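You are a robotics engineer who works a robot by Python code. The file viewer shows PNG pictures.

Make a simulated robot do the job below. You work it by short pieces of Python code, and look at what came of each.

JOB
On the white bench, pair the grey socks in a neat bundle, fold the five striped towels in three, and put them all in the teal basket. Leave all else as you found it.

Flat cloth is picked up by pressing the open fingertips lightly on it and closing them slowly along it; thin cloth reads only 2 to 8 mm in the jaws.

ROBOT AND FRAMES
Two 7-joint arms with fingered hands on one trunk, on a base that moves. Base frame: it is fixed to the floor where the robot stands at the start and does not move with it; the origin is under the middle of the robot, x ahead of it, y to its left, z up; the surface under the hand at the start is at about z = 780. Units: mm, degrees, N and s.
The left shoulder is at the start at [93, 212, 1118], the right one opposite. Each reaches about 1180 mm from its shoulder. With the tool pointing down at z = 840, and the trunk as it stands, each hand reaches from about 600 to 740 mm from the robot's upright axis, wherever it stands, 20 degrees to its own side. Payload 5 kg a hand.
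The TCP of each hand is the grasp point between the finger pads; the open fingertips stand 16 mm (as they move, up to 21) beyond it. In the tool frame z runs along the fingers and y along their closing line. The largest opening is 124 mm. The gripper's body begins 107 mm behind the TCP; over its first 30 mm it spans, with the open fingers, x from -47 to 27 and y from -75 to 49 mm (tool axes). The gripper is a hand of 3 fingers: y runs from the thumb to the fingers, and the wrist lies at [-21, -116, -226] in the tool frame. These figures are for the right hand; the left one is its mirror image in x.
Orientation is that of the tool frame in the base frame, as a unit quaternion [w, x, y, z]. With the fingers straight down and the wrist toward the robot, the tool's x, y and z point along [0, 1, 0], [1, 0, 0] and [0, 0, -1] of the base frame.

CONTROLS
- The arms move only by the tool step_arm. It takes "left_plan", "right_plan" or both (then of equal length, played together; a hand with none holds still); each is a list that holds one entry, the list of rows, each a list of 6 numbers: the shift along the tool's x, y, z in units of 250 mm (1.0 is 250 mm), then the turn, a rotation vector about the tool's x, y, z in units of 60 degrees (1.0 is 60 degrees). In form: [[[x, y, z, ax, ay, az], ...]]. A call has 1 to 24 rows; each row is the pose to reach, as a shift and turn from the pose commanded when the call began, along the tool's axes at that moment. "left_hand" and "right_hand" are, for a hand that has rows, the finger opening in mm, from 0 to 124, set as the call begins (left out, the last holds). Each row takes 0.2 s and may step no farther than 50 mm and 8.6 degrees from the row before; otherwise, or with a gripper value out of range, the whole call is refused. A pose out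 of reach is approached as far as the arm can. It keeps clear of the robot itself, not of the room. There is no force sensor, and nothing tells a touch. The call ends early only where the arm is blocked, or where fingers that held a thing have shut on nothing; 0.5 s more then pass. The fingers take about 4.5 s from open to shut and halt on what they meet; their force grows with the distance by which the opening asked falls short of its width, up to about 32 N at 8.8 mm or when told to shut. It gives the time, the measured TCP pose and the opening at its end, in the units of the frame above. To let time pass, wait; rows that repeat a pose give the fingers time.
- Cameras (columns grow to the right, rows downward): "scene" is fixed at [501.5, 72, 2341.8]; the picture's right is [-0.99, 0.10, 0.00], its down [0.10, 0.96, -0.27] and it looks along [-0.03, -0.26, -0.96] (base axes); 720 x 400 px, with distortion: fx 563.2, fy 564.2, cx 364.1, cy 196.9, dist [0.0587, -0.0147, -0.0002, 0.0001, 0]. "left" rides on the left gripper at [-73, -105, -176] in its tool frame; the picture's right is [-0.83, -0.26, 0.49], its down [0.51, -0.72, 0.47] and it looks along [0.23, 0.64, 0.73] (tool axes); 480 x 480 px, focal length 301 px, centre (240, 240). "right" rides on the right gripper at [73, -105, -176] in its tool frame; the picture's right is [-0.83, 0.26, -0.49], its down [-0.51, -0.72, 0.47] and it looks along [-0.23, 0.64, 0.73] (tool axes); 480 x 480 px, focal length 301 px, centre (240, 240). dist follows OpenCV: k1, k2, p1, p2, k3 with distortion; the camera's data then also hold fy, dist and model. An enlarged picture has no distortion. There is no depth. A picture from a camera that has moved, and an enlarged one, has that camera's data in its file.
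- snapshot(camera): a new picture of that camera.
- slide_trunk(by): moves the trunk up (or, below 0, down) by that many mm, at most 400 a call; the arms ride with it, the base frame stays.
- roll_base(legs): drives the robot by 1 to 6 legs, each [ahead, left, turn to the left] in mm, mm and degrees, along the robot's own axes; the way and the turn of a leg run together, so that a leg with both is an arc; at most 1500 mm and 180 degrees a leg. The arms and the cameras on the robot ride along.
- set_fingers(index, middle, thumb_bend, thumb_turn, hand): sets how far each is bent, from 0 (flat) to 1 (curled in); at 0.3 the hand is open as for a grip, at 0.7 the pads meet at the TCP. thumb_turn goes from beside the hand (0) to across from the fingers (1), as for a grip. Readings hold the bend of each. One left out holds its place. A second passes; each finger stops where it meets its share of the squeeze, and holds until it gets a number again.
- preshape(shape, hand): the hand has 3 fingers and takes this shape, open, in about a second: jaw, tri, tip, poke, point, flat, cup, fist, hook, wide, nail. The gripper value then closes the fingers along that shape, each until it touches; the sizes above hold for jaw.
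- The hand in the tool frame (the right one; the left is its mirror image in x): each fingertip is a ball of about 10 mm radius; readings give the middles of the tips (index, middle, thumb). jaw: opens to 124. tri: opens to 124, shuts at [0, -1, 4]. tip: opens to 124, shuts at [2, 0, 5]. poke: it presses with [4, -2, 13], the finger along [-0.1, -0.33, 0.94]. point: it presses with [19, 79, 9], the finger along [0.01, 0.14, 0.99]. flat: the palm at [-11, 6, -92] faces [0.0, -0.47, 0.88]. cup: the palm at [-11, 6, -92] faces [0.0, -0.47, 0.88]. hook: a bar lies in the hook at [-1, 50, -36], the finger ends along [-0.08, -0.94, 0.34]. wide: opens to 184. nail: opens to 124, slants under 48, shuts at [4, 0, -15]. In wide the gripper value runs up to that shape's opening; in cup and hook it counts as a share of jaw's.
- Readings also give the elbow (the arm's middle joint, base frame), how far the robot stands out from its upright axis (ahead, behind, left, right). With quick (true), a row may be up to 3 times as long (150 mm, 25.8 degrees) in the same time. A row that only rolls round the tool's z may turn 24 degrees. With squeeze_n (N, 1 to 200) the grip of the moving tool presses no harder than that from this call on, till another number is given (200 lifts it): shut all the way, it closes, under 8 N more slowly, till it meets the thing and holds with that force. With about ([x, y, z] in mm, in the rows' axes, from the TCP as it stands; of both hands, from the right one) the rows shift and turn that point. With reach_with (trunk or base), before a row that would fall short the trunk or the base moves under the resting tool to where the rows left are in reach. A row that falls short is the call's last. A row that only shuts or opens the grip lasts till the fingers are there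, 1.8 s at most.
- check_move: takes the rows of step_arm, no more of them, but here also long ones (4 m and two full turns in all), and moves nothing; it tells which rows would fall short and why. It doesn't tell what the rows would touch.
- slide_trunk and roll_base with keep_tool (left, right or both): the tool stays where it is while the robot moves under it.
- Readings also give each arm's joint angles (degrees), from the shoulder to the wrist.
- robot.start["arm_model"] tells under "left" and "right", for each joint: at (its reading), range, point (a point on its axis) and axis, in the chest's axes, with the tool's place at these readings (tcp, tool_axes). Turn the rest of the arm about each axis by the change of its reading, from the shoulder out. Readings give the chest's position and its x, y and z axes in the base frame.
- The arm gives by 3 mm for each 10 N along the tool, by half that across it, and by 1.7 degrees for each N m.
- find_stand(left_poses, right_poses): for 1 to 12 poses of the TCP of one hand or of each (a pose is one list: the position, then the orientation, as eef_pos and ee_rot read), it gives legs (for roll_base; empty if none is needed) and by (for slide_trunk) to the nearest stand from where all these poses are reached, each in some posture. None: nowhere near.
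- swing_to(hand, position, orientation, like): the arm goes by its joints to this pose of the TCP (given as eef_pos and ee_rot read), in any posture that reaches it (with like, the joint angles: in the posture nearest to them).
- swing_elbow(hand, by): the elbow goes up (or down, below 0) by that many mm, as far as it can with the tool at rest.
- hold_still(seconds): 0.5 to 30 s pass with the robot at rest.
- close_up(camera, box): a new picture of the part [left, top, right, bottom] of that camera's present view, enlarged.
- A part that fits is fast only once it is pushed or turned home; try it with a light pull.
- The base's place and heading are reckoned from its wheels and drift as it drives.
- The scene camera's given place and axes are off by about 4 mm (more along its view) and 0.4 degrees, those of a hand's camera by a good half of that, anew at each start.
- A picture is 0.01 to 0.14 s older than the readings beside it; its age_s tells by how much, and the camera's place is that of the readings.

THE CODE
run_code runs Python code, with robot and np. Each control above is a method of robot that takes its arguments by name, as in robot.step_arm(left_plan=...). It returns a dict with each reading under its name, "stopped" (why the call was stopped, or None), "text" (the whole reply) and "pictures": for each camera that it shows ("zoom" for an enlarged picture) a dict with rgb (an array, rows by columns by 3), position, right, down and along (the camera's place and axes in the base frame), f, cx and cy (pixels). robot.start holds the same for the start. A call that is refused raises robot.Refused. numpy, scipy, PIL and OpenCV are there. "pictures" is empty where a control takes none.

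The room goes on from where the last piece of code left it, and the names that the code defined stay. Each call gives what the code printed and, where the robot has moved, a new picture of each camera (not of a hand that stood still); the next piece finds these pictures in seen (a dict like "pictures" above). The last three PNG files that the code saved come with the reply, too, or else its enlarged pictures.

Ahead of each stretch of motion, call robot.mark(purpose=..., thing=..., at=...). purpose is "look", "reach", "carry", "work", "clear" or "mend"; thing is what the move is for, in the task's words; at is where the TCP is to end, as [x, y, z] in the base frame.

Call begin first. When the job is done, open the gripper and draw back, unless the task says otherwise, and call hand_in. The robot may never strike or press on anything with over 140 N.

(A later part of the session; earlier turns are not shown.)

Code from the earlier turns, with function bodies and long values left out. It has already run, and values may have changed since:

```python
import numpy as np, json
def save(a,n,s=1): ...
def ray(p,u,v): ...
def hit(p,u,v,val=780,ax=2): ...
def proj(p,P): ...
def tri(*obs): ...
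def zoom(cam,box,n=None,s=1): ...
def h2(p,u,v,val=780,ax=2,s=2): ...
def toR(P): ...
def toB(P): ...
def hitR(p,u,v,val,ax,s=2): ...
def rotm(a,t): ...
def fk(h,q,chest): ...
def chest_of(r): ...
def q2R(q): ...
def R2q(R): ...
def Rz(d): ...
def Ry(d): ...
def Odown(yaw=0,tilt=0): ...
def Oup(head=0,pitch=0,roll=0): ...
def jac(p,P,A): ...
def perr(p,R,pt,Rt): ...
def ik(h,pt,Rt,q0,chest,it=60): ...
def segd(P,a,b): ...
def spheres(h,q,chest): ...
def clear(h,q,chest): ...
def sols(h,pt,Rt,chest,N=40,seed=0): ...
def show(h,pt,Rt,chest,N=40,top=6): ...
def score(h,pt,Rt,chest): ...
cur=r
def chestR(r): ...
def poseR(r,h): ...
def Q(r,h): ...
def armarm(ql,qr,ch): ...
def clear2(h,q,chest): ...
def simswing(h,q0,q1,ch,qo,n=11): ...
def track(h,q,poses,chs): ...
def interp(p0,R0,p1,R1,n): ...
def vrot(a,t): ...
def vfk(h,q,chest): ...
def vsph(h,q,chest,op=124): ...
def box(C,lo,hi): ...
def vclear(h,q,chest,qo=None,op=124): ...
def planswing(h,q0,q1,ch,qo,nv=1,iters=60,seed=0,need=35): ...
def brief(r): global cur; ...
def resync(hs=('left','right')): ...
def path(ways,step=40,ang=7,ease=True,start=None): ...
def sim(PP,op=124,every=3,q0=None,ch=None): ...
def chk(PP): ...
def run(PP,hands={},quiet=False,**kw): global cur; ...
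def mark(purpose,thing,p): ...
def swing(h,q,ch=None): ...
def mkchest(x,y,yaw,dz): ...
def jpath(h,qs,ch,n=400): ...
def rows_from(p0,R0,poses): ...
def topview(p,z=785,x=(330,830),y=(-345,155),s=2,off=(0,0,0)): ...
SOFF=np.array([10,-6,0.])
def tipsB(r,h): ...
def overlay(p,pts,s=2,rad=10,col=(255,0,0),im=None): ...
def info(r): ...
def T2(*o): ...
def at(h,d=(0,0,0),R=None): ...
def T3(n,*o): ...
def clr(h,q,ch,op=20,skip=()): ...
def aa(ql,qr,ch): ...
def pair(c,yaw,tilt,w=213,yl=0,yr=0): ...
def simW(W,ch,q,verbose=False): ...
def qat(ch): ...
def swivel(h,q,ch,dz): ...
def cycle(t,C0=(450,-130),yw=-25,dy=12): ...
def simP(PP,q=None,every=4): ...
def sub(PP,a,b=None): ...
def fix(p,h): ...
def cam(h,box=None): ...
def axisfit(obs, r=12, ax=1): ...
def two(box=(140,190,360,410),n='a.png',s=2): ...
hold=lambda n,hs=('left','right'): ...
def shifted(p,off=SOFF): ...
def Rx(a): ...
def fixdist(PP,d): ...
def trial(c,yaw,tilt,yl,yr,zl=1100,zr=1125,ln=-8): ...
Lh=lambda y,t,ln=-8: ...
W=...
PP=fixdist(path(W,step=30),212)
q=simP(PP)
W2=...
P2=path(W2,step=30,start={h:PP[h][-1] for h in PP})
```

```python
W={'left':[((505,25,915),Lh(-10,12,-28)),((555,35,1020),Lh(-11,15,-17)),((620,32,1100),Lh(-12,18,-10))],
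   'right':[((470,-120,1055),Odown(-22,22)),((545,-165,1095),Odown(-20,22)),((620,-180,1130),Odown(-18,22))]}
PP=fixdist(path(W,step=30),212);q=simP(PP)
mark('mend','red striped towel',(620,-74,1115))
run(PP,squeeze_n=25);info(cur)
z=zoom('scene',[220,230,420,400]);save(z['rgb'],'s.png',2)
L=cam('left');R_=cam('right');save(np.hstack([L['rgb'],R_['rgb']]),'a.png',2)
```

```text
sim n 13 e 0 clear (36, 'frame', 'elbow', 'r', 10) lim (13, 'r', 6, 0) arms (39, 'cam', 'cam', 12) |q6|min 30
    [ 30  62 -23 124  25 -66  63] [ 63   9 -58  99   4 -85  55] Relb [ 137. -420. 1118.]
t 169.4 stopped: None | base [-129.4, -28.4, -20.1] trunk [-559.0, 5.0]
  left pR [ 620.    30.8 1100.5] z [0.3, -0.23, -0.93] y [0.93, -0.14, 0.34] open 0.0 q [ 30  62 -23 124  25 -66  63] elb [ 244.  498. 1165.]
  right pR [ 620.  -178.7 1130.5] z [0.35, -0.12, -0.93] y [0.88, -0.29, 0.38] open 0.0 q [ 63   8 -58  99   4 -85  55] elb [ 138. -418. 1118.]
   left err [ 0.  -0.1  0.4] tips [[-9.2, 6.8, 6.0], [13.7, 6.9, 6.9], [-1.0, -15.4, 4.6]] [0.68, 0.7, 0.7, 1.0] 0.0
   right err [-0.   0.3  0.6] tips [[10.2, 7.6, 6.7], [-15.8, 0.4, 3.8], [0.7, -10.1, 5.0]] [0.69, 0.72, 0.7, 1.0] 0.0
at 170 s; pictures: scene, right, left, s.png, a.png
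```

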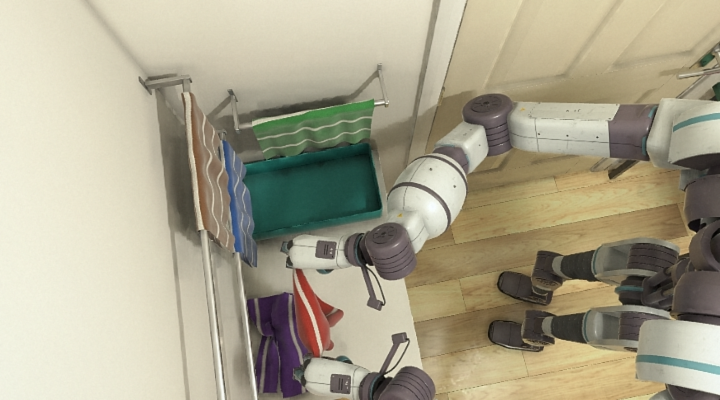

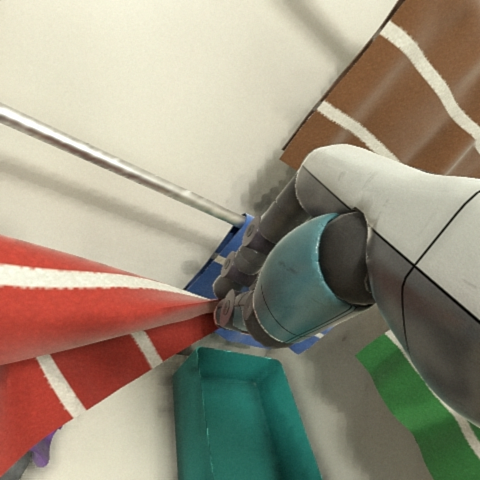

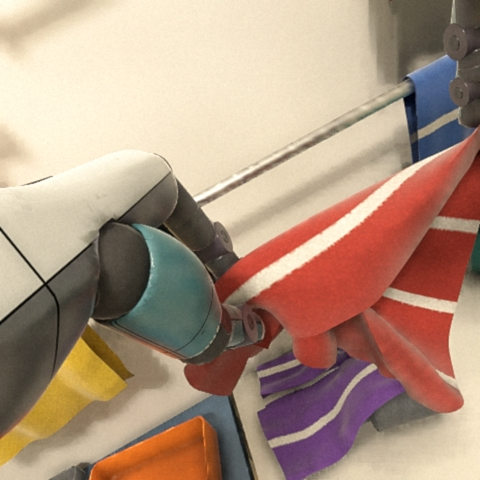

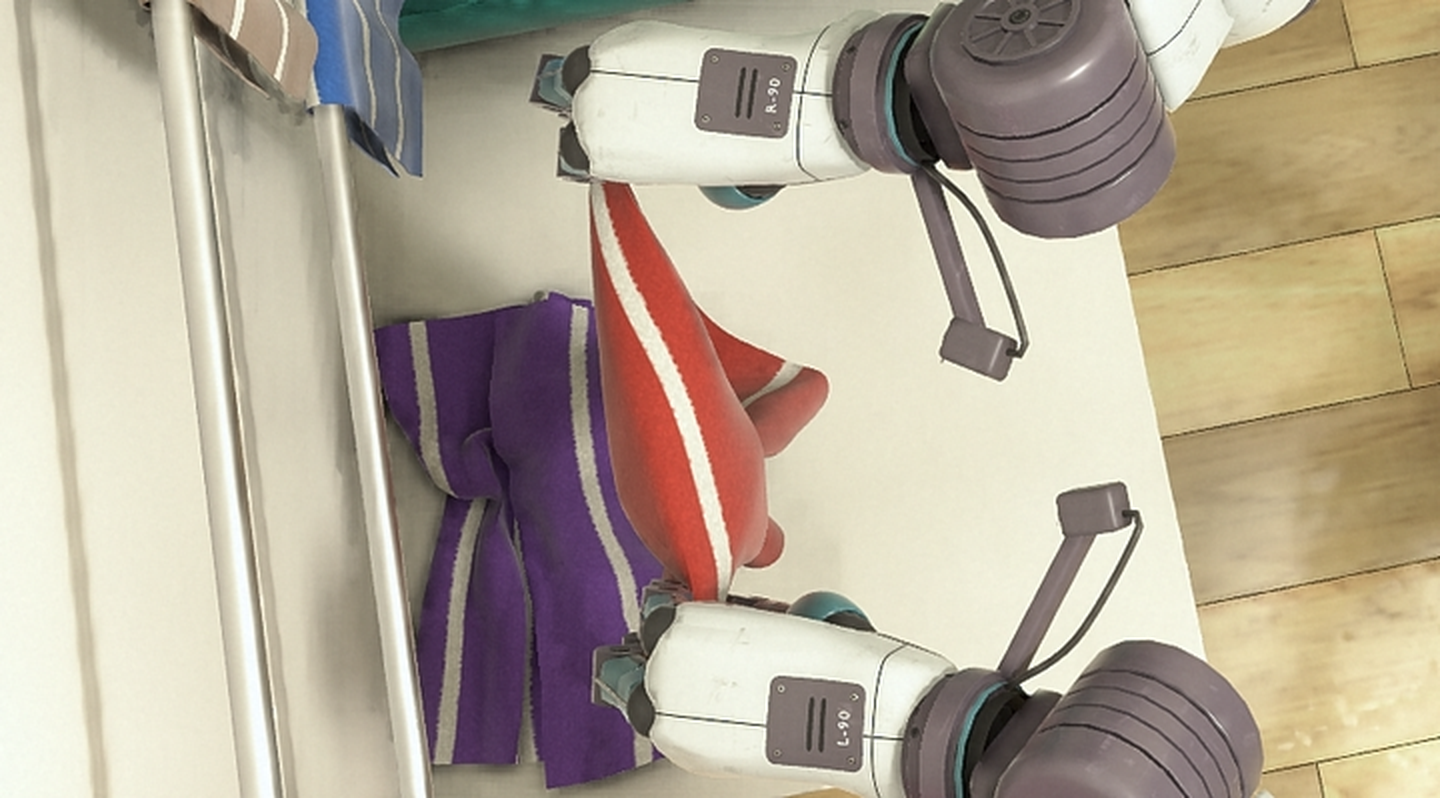

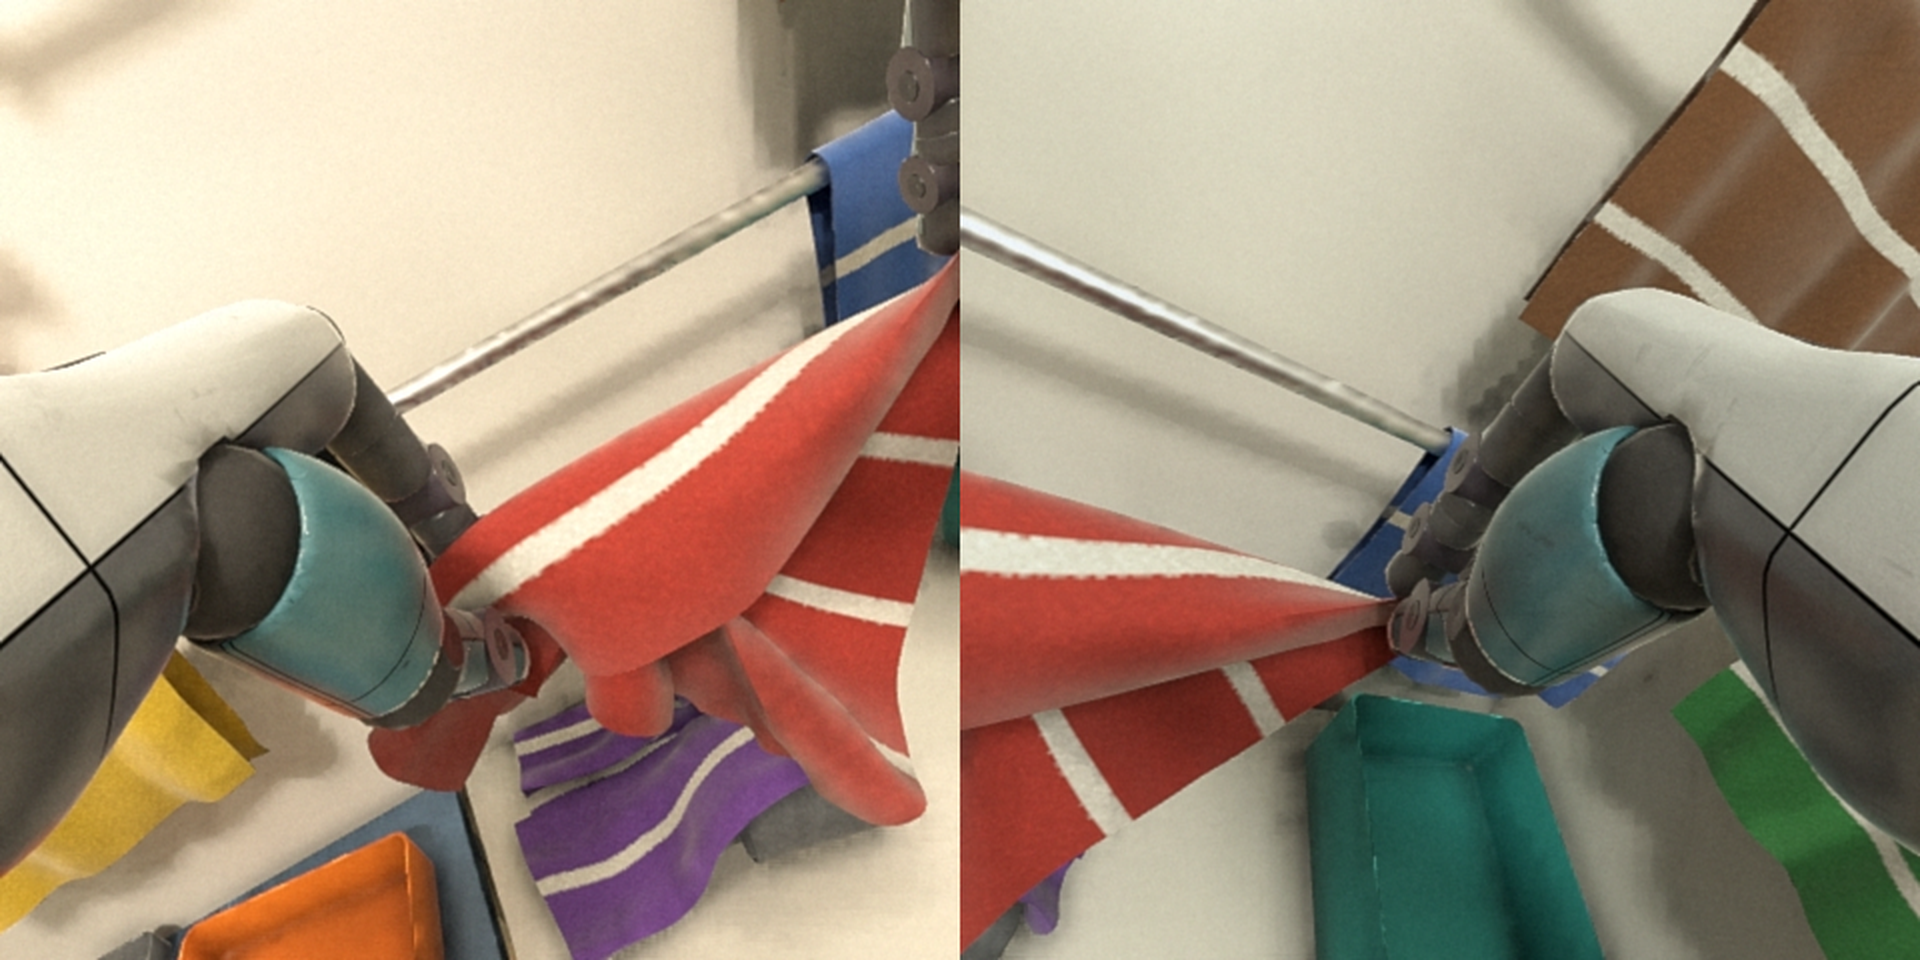

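```python
for pr,yr,tr,pl in [((570,-150,1245),-22,35,(540,70,1020)),((590,-170,1245),-25,40,(560,50,1020)),((600,-170,1245),-20,50,(570,50,1020))]:
    W={'left':[((605,55,1085),Lh(-12,18,-20)),(pl,Lh(-10,15,-55))],'right':[((610,-175,1160),Odown(-19,25)),(pr,Odown(yr,tr))]}
    PP=path(W,step=30);q=simP(PP)
    simP(path({'left':[(np.array(pl)+[10,-170,-25],Lh(-10,15,-65))]},start={h:PP[h][-1] for h in PP}),q)
```

```text
sim n 9 e 0 clear (37, 'frame', 'elbow', 'r', 2) lim (19, 'l', 4, 1) arms (50, 'cam', 'cam', 0) |q6|min 18
    [-15  53   6 122  19 -18  89] [ 67   7 -60 111  -7 -96  58] Relb [ 156. -415. 1143.]
sim n 7 e 0 clear (161, 'bench', 'fore160', 'l', 6) lim (22, 'l', 4, 0) arms (187, 'cam', 'cam', 4) |q6|min 18
    [  4  32 -10 116   9 -22  86] [ 67   7 -60 111  -7 -96  58] Relb [ 156. -415. 1143.]
sim n 9 e 0 clear (37, 'frame', 'elbow', 'r', 2) lim (19, 'l', 4, 1) arms (50, 'cam', 'cam', 0) |q6|min 20
    [ -9  53   1 120  19 -20  88] [ 67   8 -62 109 -13 -93  61] Relb [ 153. -420. 1142.]
sim n 7 e 0 clear (152, 'bench', 'fore160', 'l', 6) lim (24, 'l', 4, 0) arms (169, 'cam', 'cam', 4) |q6|min 20
    [  7  31 -12 113   9 -22  85] [ 67   8 -62 109 -13 -93  61] Relb [ 153. -420. 1142.]
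sim n 9 e 0 clear (21, 'frame', 'elbow', 'r', 7) lim (19, 'l', 4, 1) arms (50, 'cam', 'cam', 0) |q6|min 19
    [ -8  53   1 119  20 -19  88] [ 64  11 -64 110 -21 -82  64] Relb [ 129. -440. 1125.]
sim n 7 e 0 clear (149, 'railL', 'h3', 'l', 0) lim (26, 'l', 4, 0) arms (136, 'cam', 'cam', 4) |q6|min 20
    [  8  31 -12 111  10 -22  85] [ 64  11 -64 110 -21 -82  64] Relb [ 129. -440. 1125.]
at 170 s; pictures: none, as the robot has not moved
```

```python
W={'left':[((608,60,1095),Lh(-12,18,-18)),((545,85,1020),Lh(-10,15,-50))],'right':[((610,-172,1170),Odown(-19,26)),((575,-150,1248),Odown(-22,35))]}
PP=path(W,step=22,ang=6);simP(PP)
mark('mend','red striped towel',(575,-150,1248))
H=hold(4);PP={h:H[h]+PP[h] for h in PP}
run(PP,hands={'left':60});info(cur)
z=zoom('scene',[220,230,420,400]);save(z['rgb'],'s.png',2)
L=cam('left');R_=cam('right');save(np.hstack([L['rgb'],R_['rgb']]),'a.png',2)
```

```text
sim n 10 e 0 clear (38, 'frame', 'elbow', 'r', 2) lim (19, 'l', 4, 2) arms (46, 'cam', 'cam', 0) |q6|min 20
    [-17  56   7 122  20 -20  87] [ 67   7 -60 110  -6 -96  58] Relb [ 159. -414. 1146.]
t 174.3 stopped: None | base [-129.4, -28.4, -20.1] trunk [-559.0, 5.0]
  left pR [ 544.5   84.9 1020.6] z [0.25, -0.77, -0.59] y [0.95, 0.09, 0.29] open 58.7 q [-17  56   7 123  20 -21  87] elb [  61.  567. 1123.]
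  right pR [ 575.1 -149.5 1247.9] z [0.53, -0.21, -0.82] y [0.76, -0.31, 0.57] open 0.0 q [ 67   7 -60 110  -6 -96  58] elb [ 159. -414. 1146.]
   left err [-0.5 -0.1  0.6] tips [[-9.4, 39.6, 5.2], [15.6, 39.7, 3.9], [0.1, -41.2, 3.7]] [0.5, 0.51, 0.52, 1.0] 58.7
   right err [ 0.1  0.5 -0.1] tips [[10.2, 7.6, 6.7], [-15.8, 0.4, 3.8], [0.7, -10.1, 5.0]] [0.69, 0.72, 0.7, 1.0] 0.0
at 175 s; pictures: scene, right, left, s.png, a.png
```

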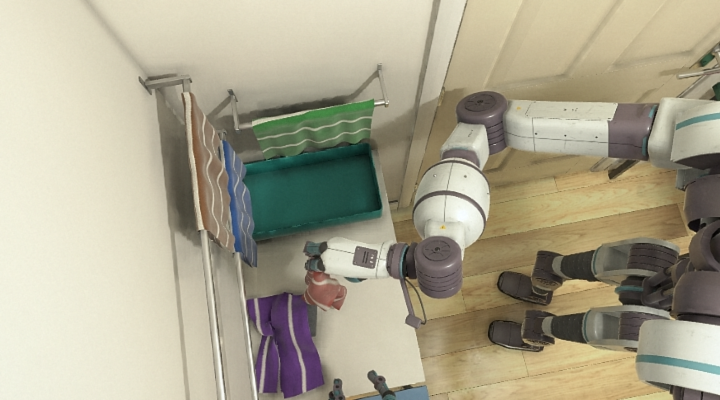

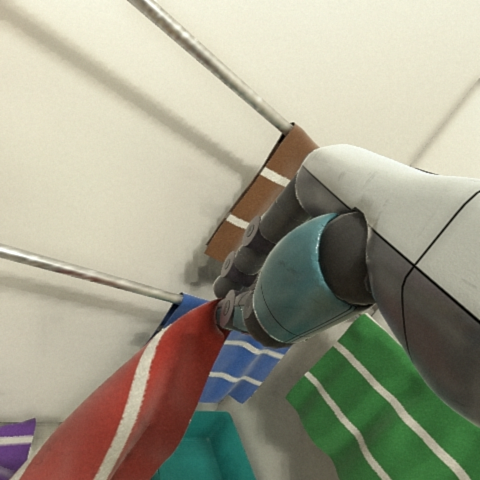

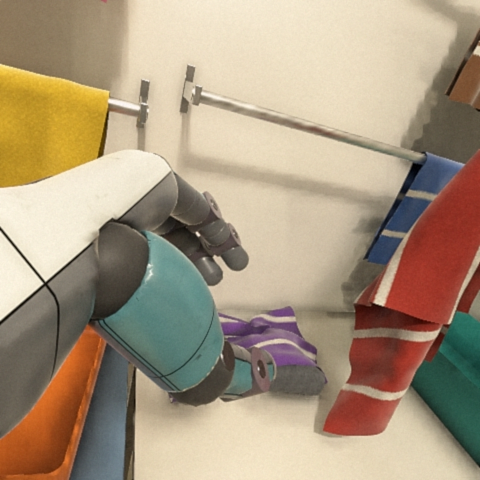

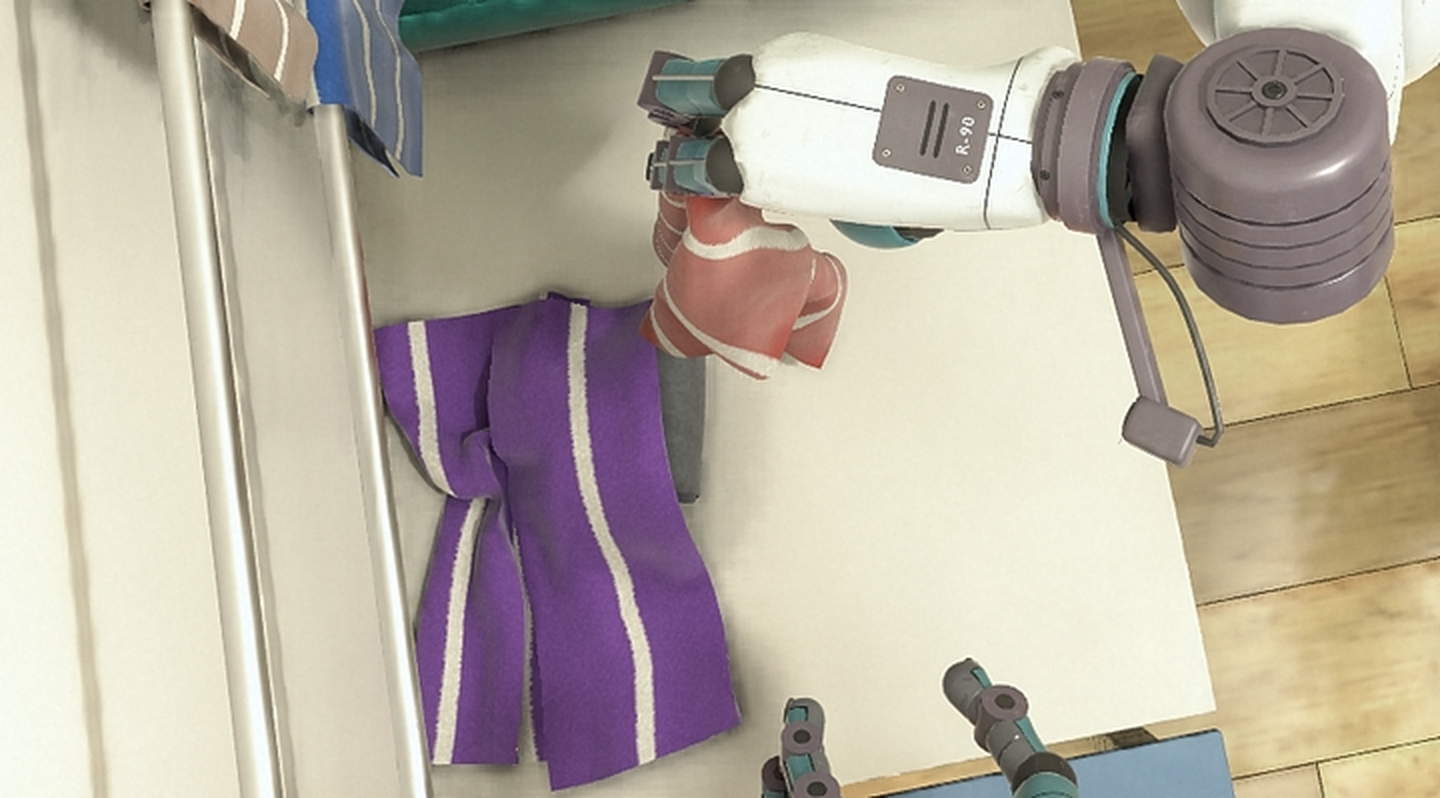

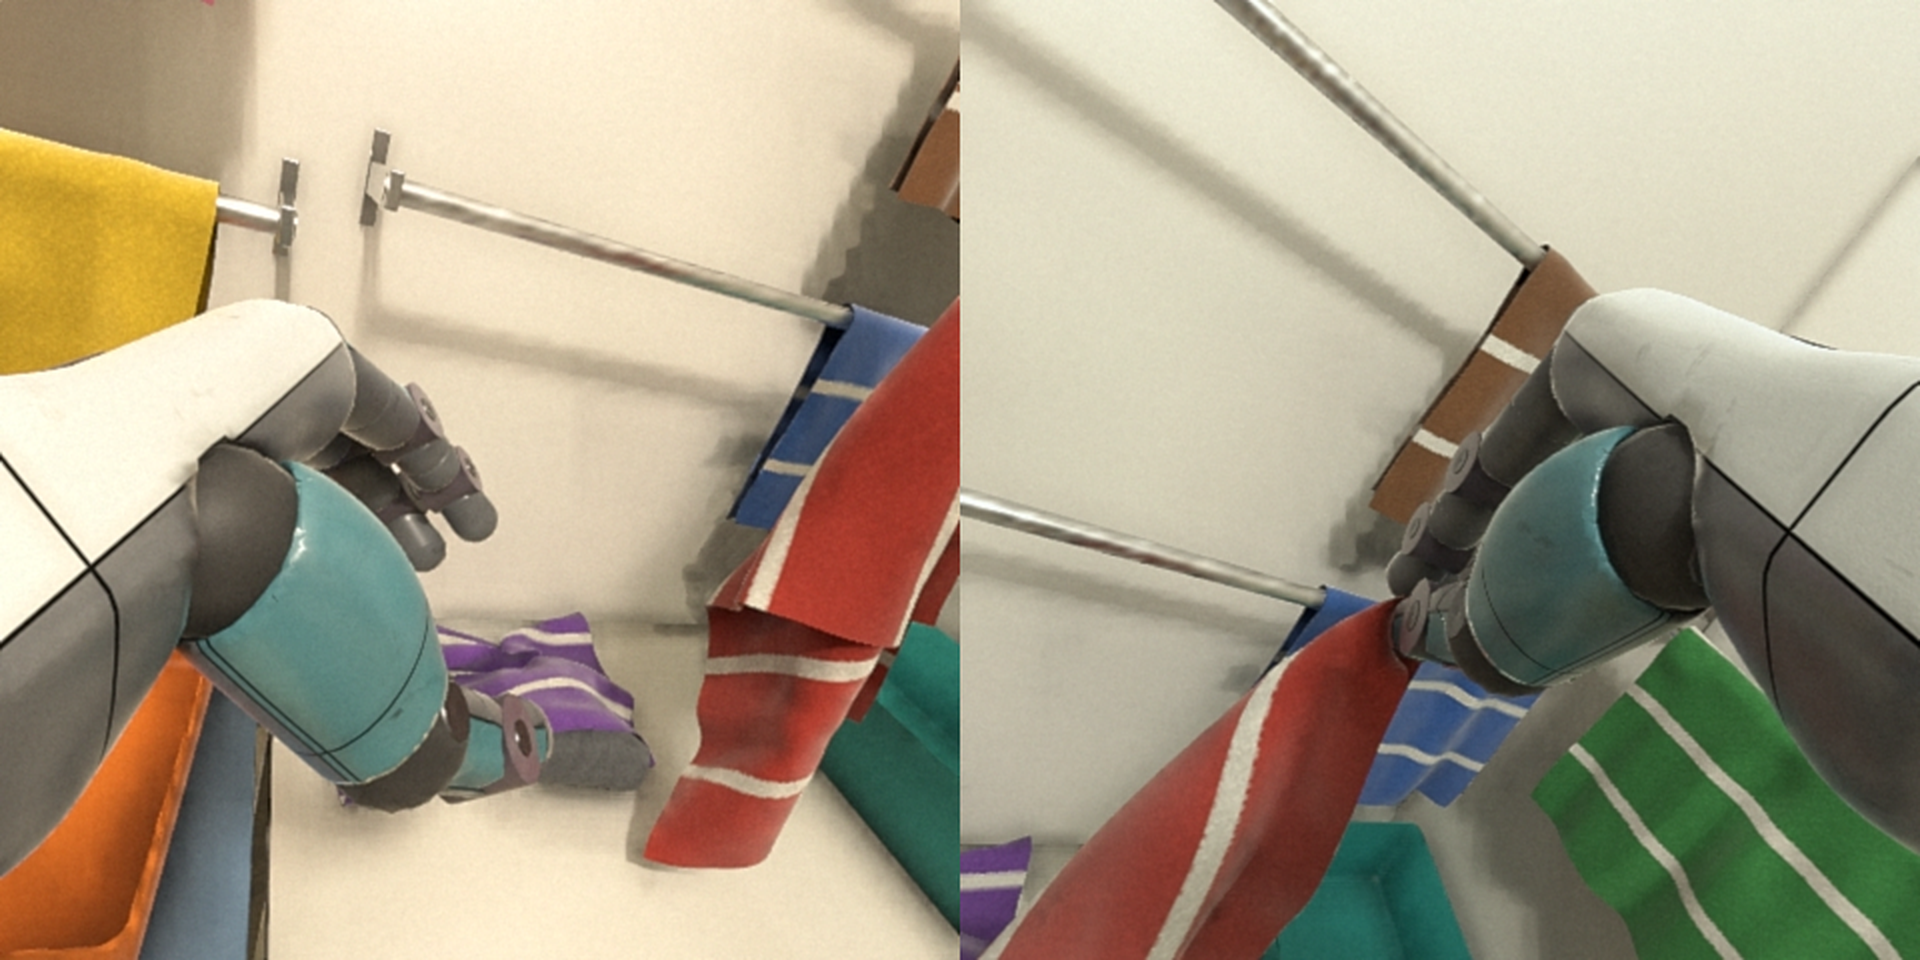

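```python
z2=zoom('scene',[285,245,375,325]);save(z2['rgb'],'s.png',2)
a=cam('left',[290,250,480,440]);save(a['rgb'],'a.png',2)
```

```text
at 179 s; pictures: s.png, a.png
```

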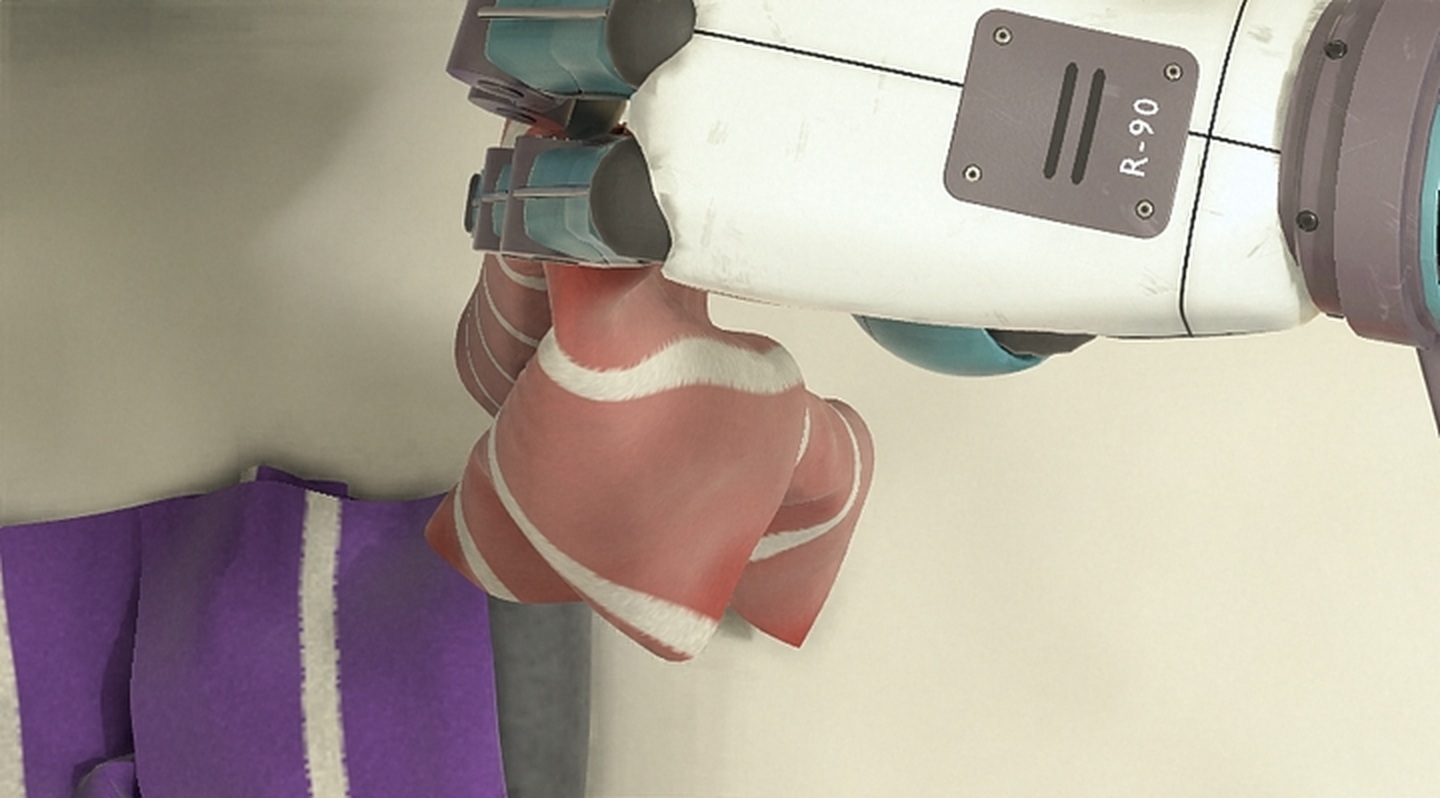

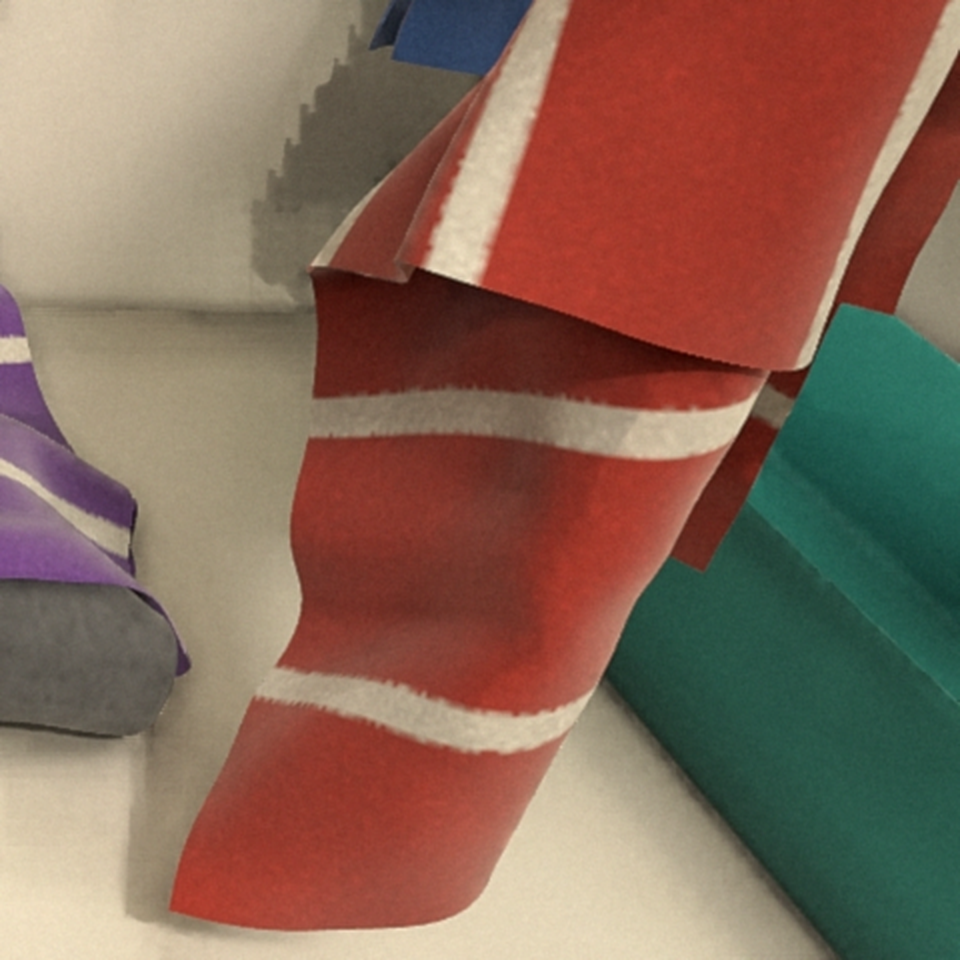

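```python
zs=shifted(z2)
T3('stripe2 a',(a,428,268),(zs,700,655));T3('stripe2 b',(a,482,285),(zs,719,622));T3('lobe',(a,400,262),(zs,680,660));T3('stripe1',(a,800,366),(zs,803,385))
T3('stripe3',(a,312,266),(zs,510,600));T3('bottomcorner',(a,171,909),(zs,800,646));T3('str5 edge',(a,265,685),(zs,750,552))
T3('bottom hem turn',(a,480,895),(zs,872,440))
for u,v in [(315,280),(310,420),(292,530),(500,410),(620,430),(740,420),(707,570),(850,310)]:
    print((u,v),[np.round(hitR(a,u,v,Y,1)).astype(int).tolist() for Y in (-80,-100,-120,-140,-170)])
save(topview(z2,z=1010,x=(480,640),y=(-190,-30),s=5,off=SOFF),'t.png',1)
```

```text
stripe2 a      [580.6 -81.7 998.5] [1.7, 1.7]
stripe2 b      [ 574.3  -88.6 1000.2] [2.5, 2.5]
lobe           [586.1 -81.3 995.1] [1.2, 1.2]
stripe1        [ 544.8 -138.7 1007.7] [3.3, 3.3]
stripe3        [ 626.1 -105.2  961.4] [1.0, 1.0]
bottomcorner   [563.3 -94.3 809.2] [1.8, 1.8]
str5 edge      [ 576.  -111.3  867.2] [5.4, 5.4]
bottom hem turn [ 533.5 -139.7  856.7] [2.7, 2.7]
(315, 280) [[600, -80, 977], [618, -100, 963], [635, -120, 949], [652, -140, 935], [678, -170, 914]]
(310, 420) [[584, -80, 952], [600, -100, 936], [616, -120, 920], [632, -140, 904], [656, -170, 880]]
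(292, 530) [[574, -80, 929], [589, -100, 911], [604, -120, 893], [620, -140, 875], [643, -170, 848]]
(500, 410) [[549, -80, 990], [562, -100, 977], [575, -120, 964], [588, -140, 951], [608, -170, 931]]
(620, 430) [[528, -80, 1005], [540, -100, 993], [551, -120, 981], [563, -140, 970], [580, -170, 952]]
(740, 420) [[514, -80, 1022], [524, -100, 1012], [534, -120, 1001], [545, -140, 991], [560, -170, 975]]
(707, 570) [[505, -80, 998], [514, -100, 986], [524, -120, 973], [533, -140, 961], [548, -170, 943]]
(850, 310) [[510, -80, 1048], [520, -100, 1040], [530, -120, 1031], [540, -140, 1023], [555, -170, 1011]]
at 179 s; pictures: t.png
```

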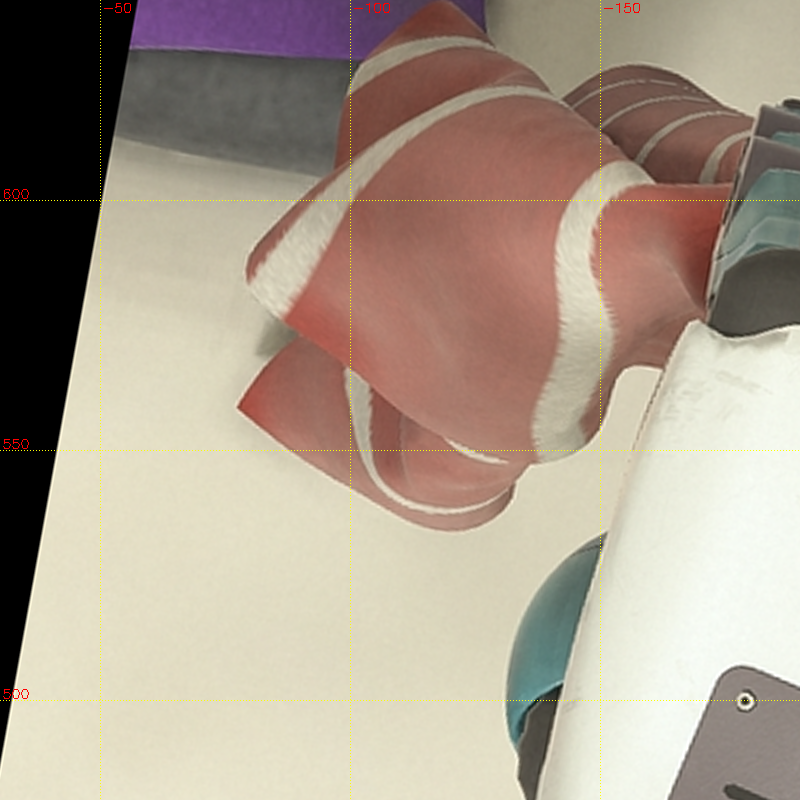

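```python
Rg=Rx(-60)@Odown(-10,8);g=np.array((581,-102,1024.))
mark('mend','red striped towel, left edge at a third',g)
PP=path({'left':[(g-50*Rg[:,2],Rg)]},step=30);simP(PP)
run(PP,hands={'left':44});print(toR(tipsB(cur,'left')))
a2=cam('left',[170,170,400,400]);tp=toB(np.array([g+Rg@np.array(t) for t in cur['left_fingertips']]+[g]))
save(overlay(a2,tp,col=(0,255,0)),'a.png',1)
z2=zoom('scene',[285,260,375,340]);save(topview(z2,z=1010,x=(500,660),y=(-170,-10),s=5,off=SOFF),'t.png',1);print(toR(tp))
```

```text
sim n 7 e 0 clear (127, 'railL', 'h3', 'l', 6) lim (22, 'l', 4, 0) arms (131, 'cam', 'cam', 6) |q6|min 21
    [ 10  51 -14 117  26 -25  87] [ 67   7 -60 110  -6 -96  58] Relb [ 160. -414. 1146.]
t 181.2 stopped: None | base [-129.4, -28.4, -20.1] trunk [-559.0, 5.0]
  left pR [ 574.4  -58.3 1046.6] z [0.14, -0.87, -0.47] y [0.98, 0.03, 0.22] open 44.4 q [ 10  51 -14 117  26 -24  87] elb [ 156.  486. 1070.]
  right pR [ 575.3 -149.4 1247.7] z [0.53, -0.21, -0.82] y [0.76, -0.31, 0.57] open 0.0 q [ 67   7 -60 110  -6 -96  58] elb [ 159. -414. 1147.]
[[ 603.5  -66.6 1059.1]
 [ 608.2  -53.8 1037.3]
 [ 542.9  -62.6 1037.7]]
[[ 610.1 -110.2 1036.5]
 [ 614.8  -97.3 1014.7]
 [ 549.5 -106.3 1015.1]
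 [ 581.  -102.  1024. ]]
at 182 s; pictures: scene, left, a.png, t.png
```

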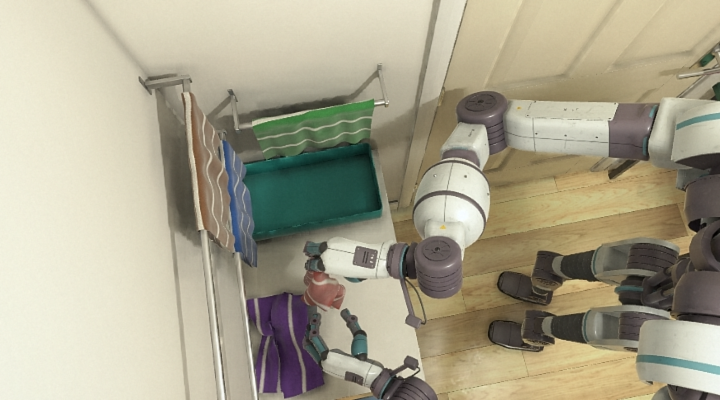

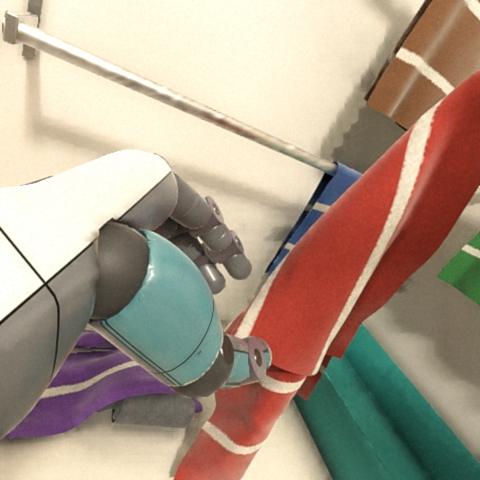

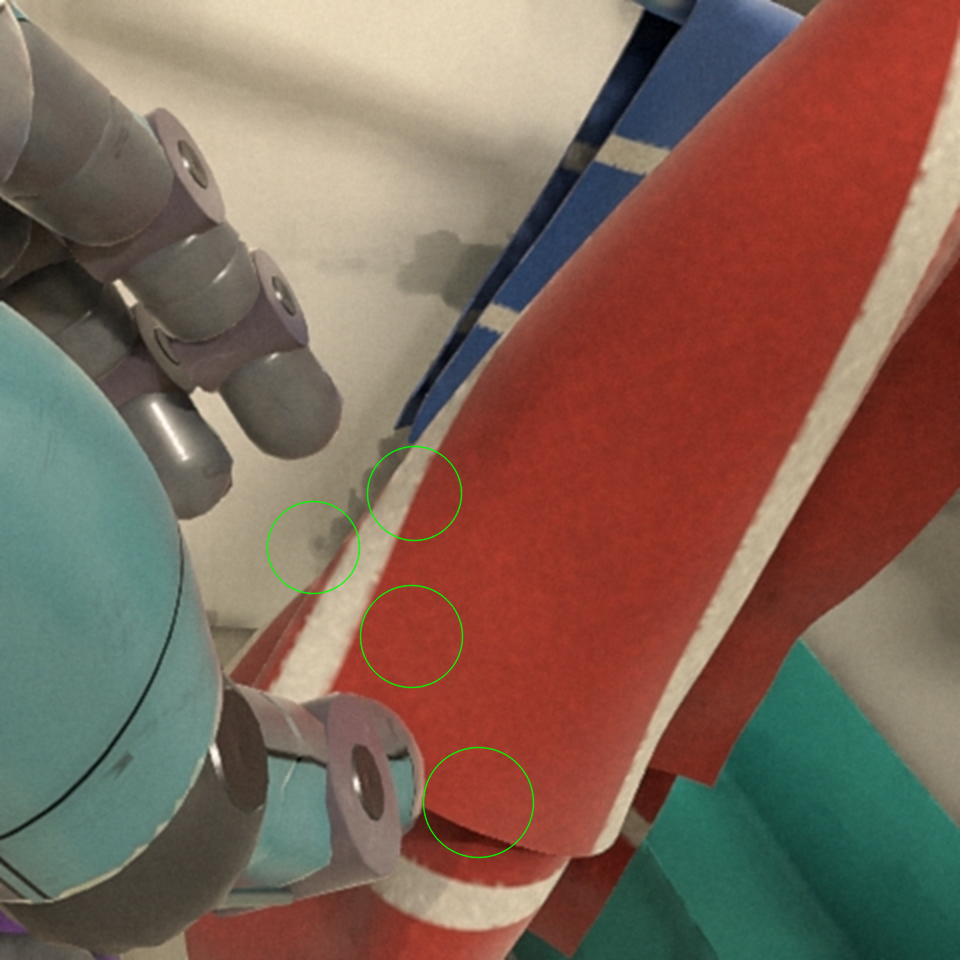

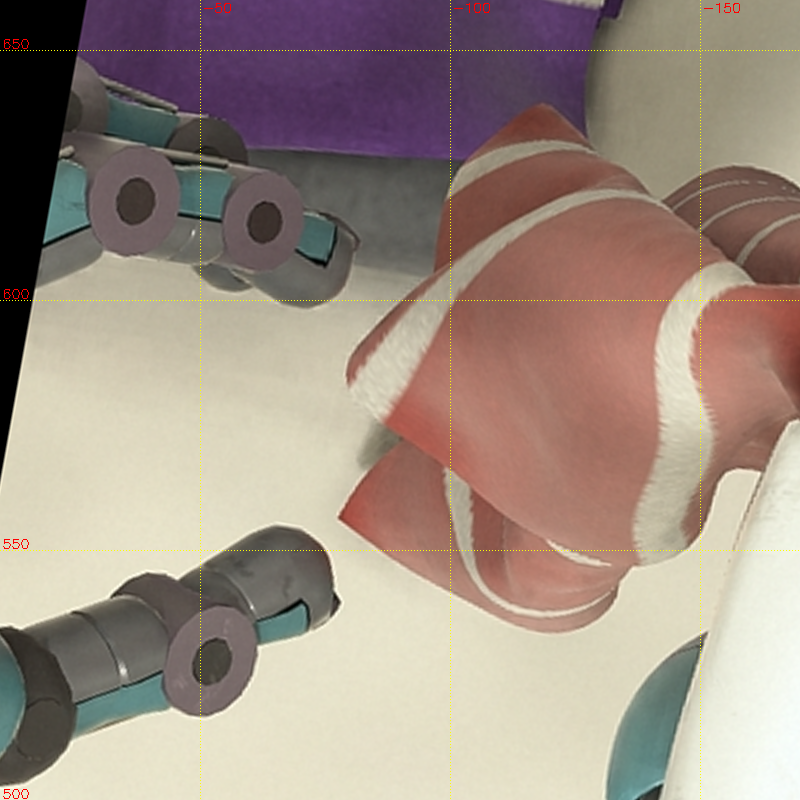

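```python
g=np.array((585,-103,1022.))
PP=path({'left':[(g,Rg)]},step=18)
run(PP,hands={'left':54},quiet=True)
run(hold(11,('left',)),hands={'left':0},squeeze_n=10);info(cur)
a=cam('left',[150,190,370,410]);save(a['rgb'],'a.png',2)
z2=zoom('scene',[285,245,375,325]);save(topview(z2,z=1010,x=(500,660),y=(-190,-30),s=5,off=SOFF),'t.png',1)
```

```text
t 191.2 stopped: None | base [-129.4, -28.4, -20.1] trunk [-559.0, 5.0]
  left pR [ 584.9 -102.8 1021.8] z [0.14, -0.87, -0.47] y [0.98, 0.03, 0.22] open 0.0 q [ 14  45 -18 113  23 -26  84] elb [ 166.  440. 1034.]
  right pR [ 575.2 -149.5 1247.7] z [0.53, -0.21, -0.82] y [0.76, -0.31, 0.57] open 0.0 q [ 67   7 -60 110  -6 -96  58] elb [ 159. -414. 1147.]
   left err [-0.1  0.2 -0.2] tips [[-9.2, 7.8, 6.1], [14.8, 3.0, 6.2], [-0.8, -10.5, 5.7]] [0.7, 0.71, 0.7, 1.0] 0.0
   right err [ 0.2  0.5 -0.3] tips [[10.2, 7.6, 6.7], [-15.8, 0.4, 3.8], [0.7, -10.1, 5.0]] [0.69, 0.72, 0.7, 1.0] 0.0
at 192 s; pictures: scene, left, a.png, t.png
```

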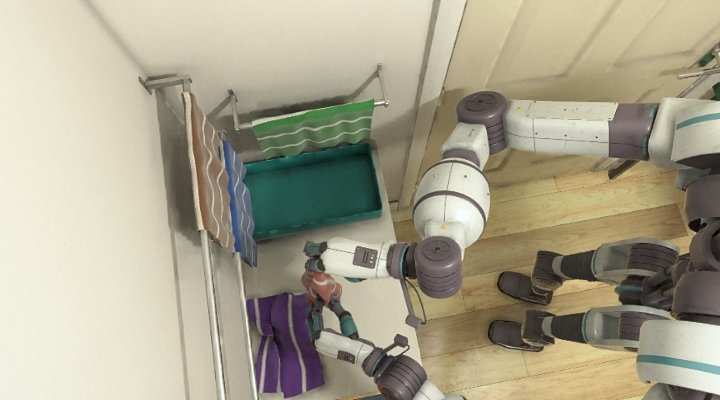

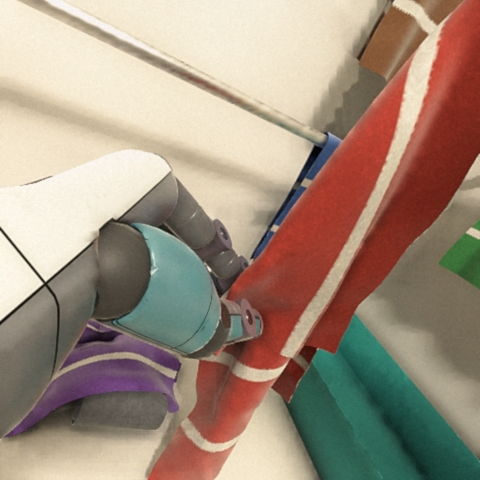

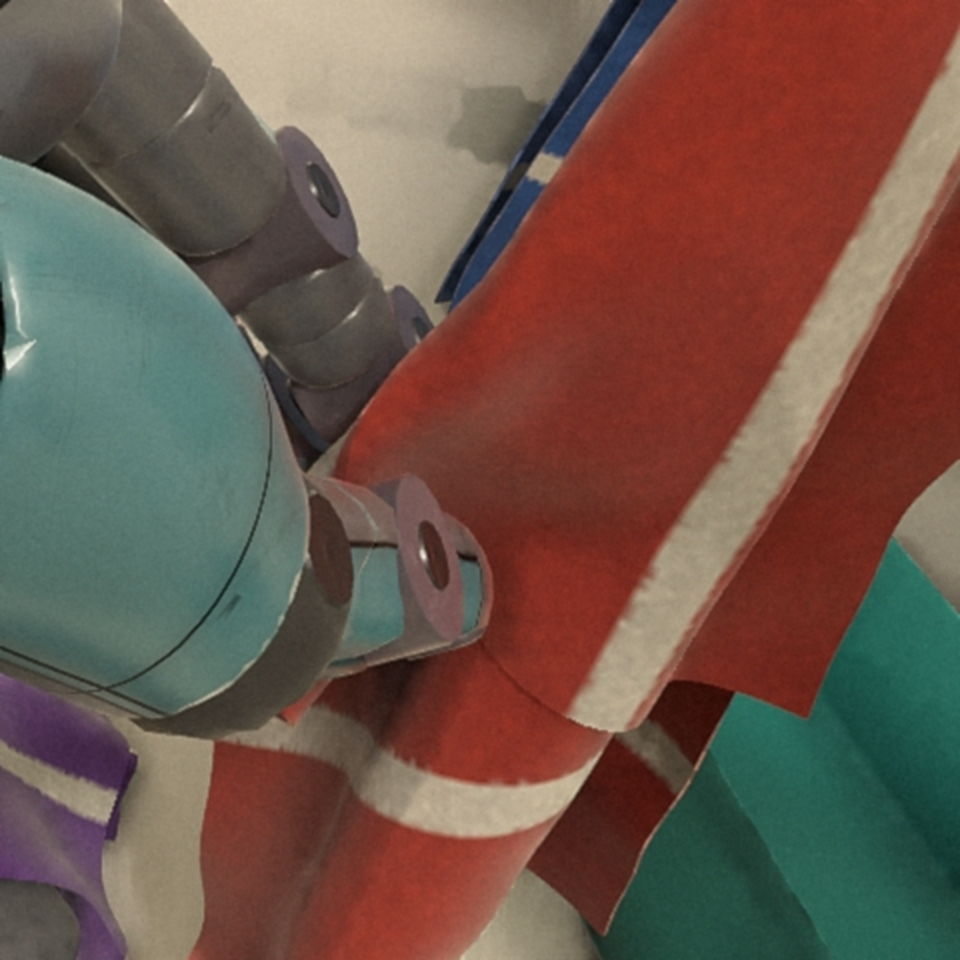

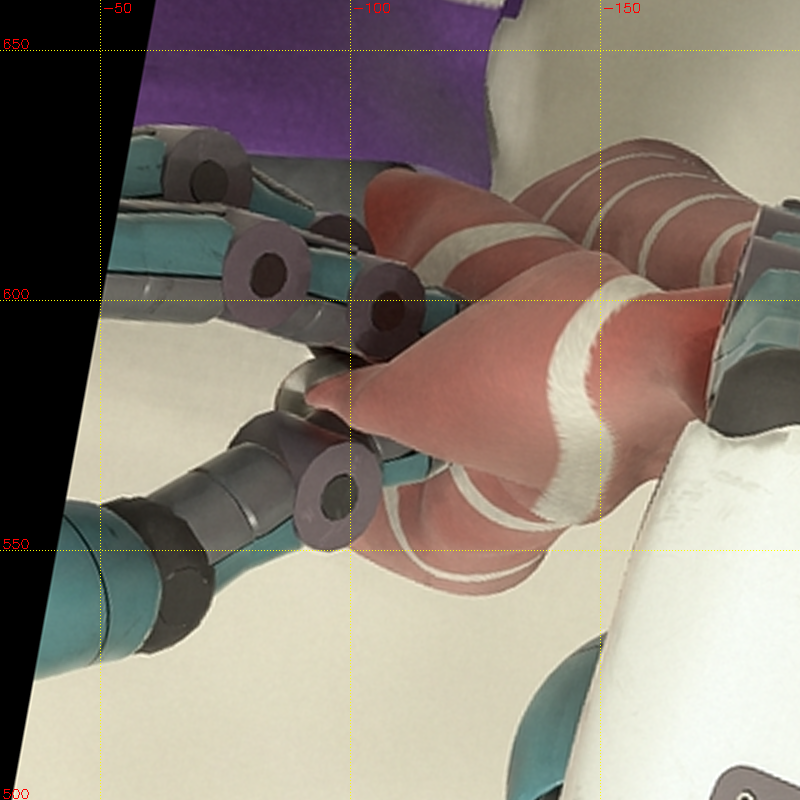

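```python
W={'left':[((600,-40,1035),Lh(-10,10,-45)),((630,0,1065),Lh(-12,15,-22)),((650,12,1095),Lh(-12,18,-10))],
   'right':[((600,-175,1220),Odown(-21,32)),((630,-197,1185),Odown(-19,27)),((650,-203,1160),Odown(-18,25))]}
PP=fixdist(path(W,step=30),226);q=simP(PP)
W2={'left':[((635,12,1010),Lh(-12,16)),((565,12,890),Lh(-12,14)),((490,12,806),Lh(-12,10))],'right':[((630,-203,1075),Odown(-20,22)),((530,-203,945),Odown(-24,16)),((425,-203,806),Odown(-26,8))]}
P2=path(W2,step=30,start={h:PP[h][-1] for h in PP});q2=simP(P2,q)
mark('mend','red striped towel',(650,-95,1128))
run(PP,squeeze_n=25);info(cur)
z=zoom('scene',[220,230,420,400]);save(z['rgb'],'s.png',2)
L=cam('left');R_=cam('right');save(np.hstack([L['rgb'],R_['rgb']]),'a.png',2)
```

```text
sim n 10 e 0 clear (28, 'frame', 'elbow', 'r', 6) lim (20, 'r', 6, 0) arms (49, 'cam', 'cam', 9) |q6|min 28
    [ 37  61 -30 119  25 -64  64] [ 66   9 -57  96   5 -81  54] Relb [ 146. -428. 1139.]
sim n 17 e 0 clear (31, 'frame', 'elbow', 'r', 0) lim (26, 'l', 4, 0) arms (27, 'cam', 'cam', 15) |q6|min 56
    [ 12  54 -38 117  -1 -56  77] [ 38  21 -66 105  -6 -81  70] Relb [ -52. -445.  986.]
t 194.6 stopped: None | base [-129.4, -28.3, -20.1] trunk [-559.0, 5.0]
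  left pR [ 649.9   11.8 1094.2] z [0.3, -0.23, -0.93] y [0.93, -0.15, 0.34] open 0.0 q [ 36  60 -30 118  25 -64  63] elb [ 267.  478. 1168.]
  right pR [ 650.1 -203.2 1160.1] z [0.4, -0.13, -0.91] y [0.86, -0.28, 0.42] open 0.0 q [ 66   9 -57  96   4 -81  54] elb [ 146. -426. 1136.]
   left err [-0.1 -0.8 -0.6] tips [[-15.9, 6.6, 5.1], [16.2, -0.8, 2.7], [-3.0, -7.5, 4.1]] [0.7, 0.72, 0.7, 1.0] 0.0
   right err [ 0.1  0.4 -0.1] tips [[10.2, 7.6, 6.7], [-15.8, 0.4, 3.8], [0.7, -10.1, 5.0]] [0.69, 0.72, 0.7, 1.0] 0.0
at 195 s; pictures: scene, right, left, s.png, a.png
```

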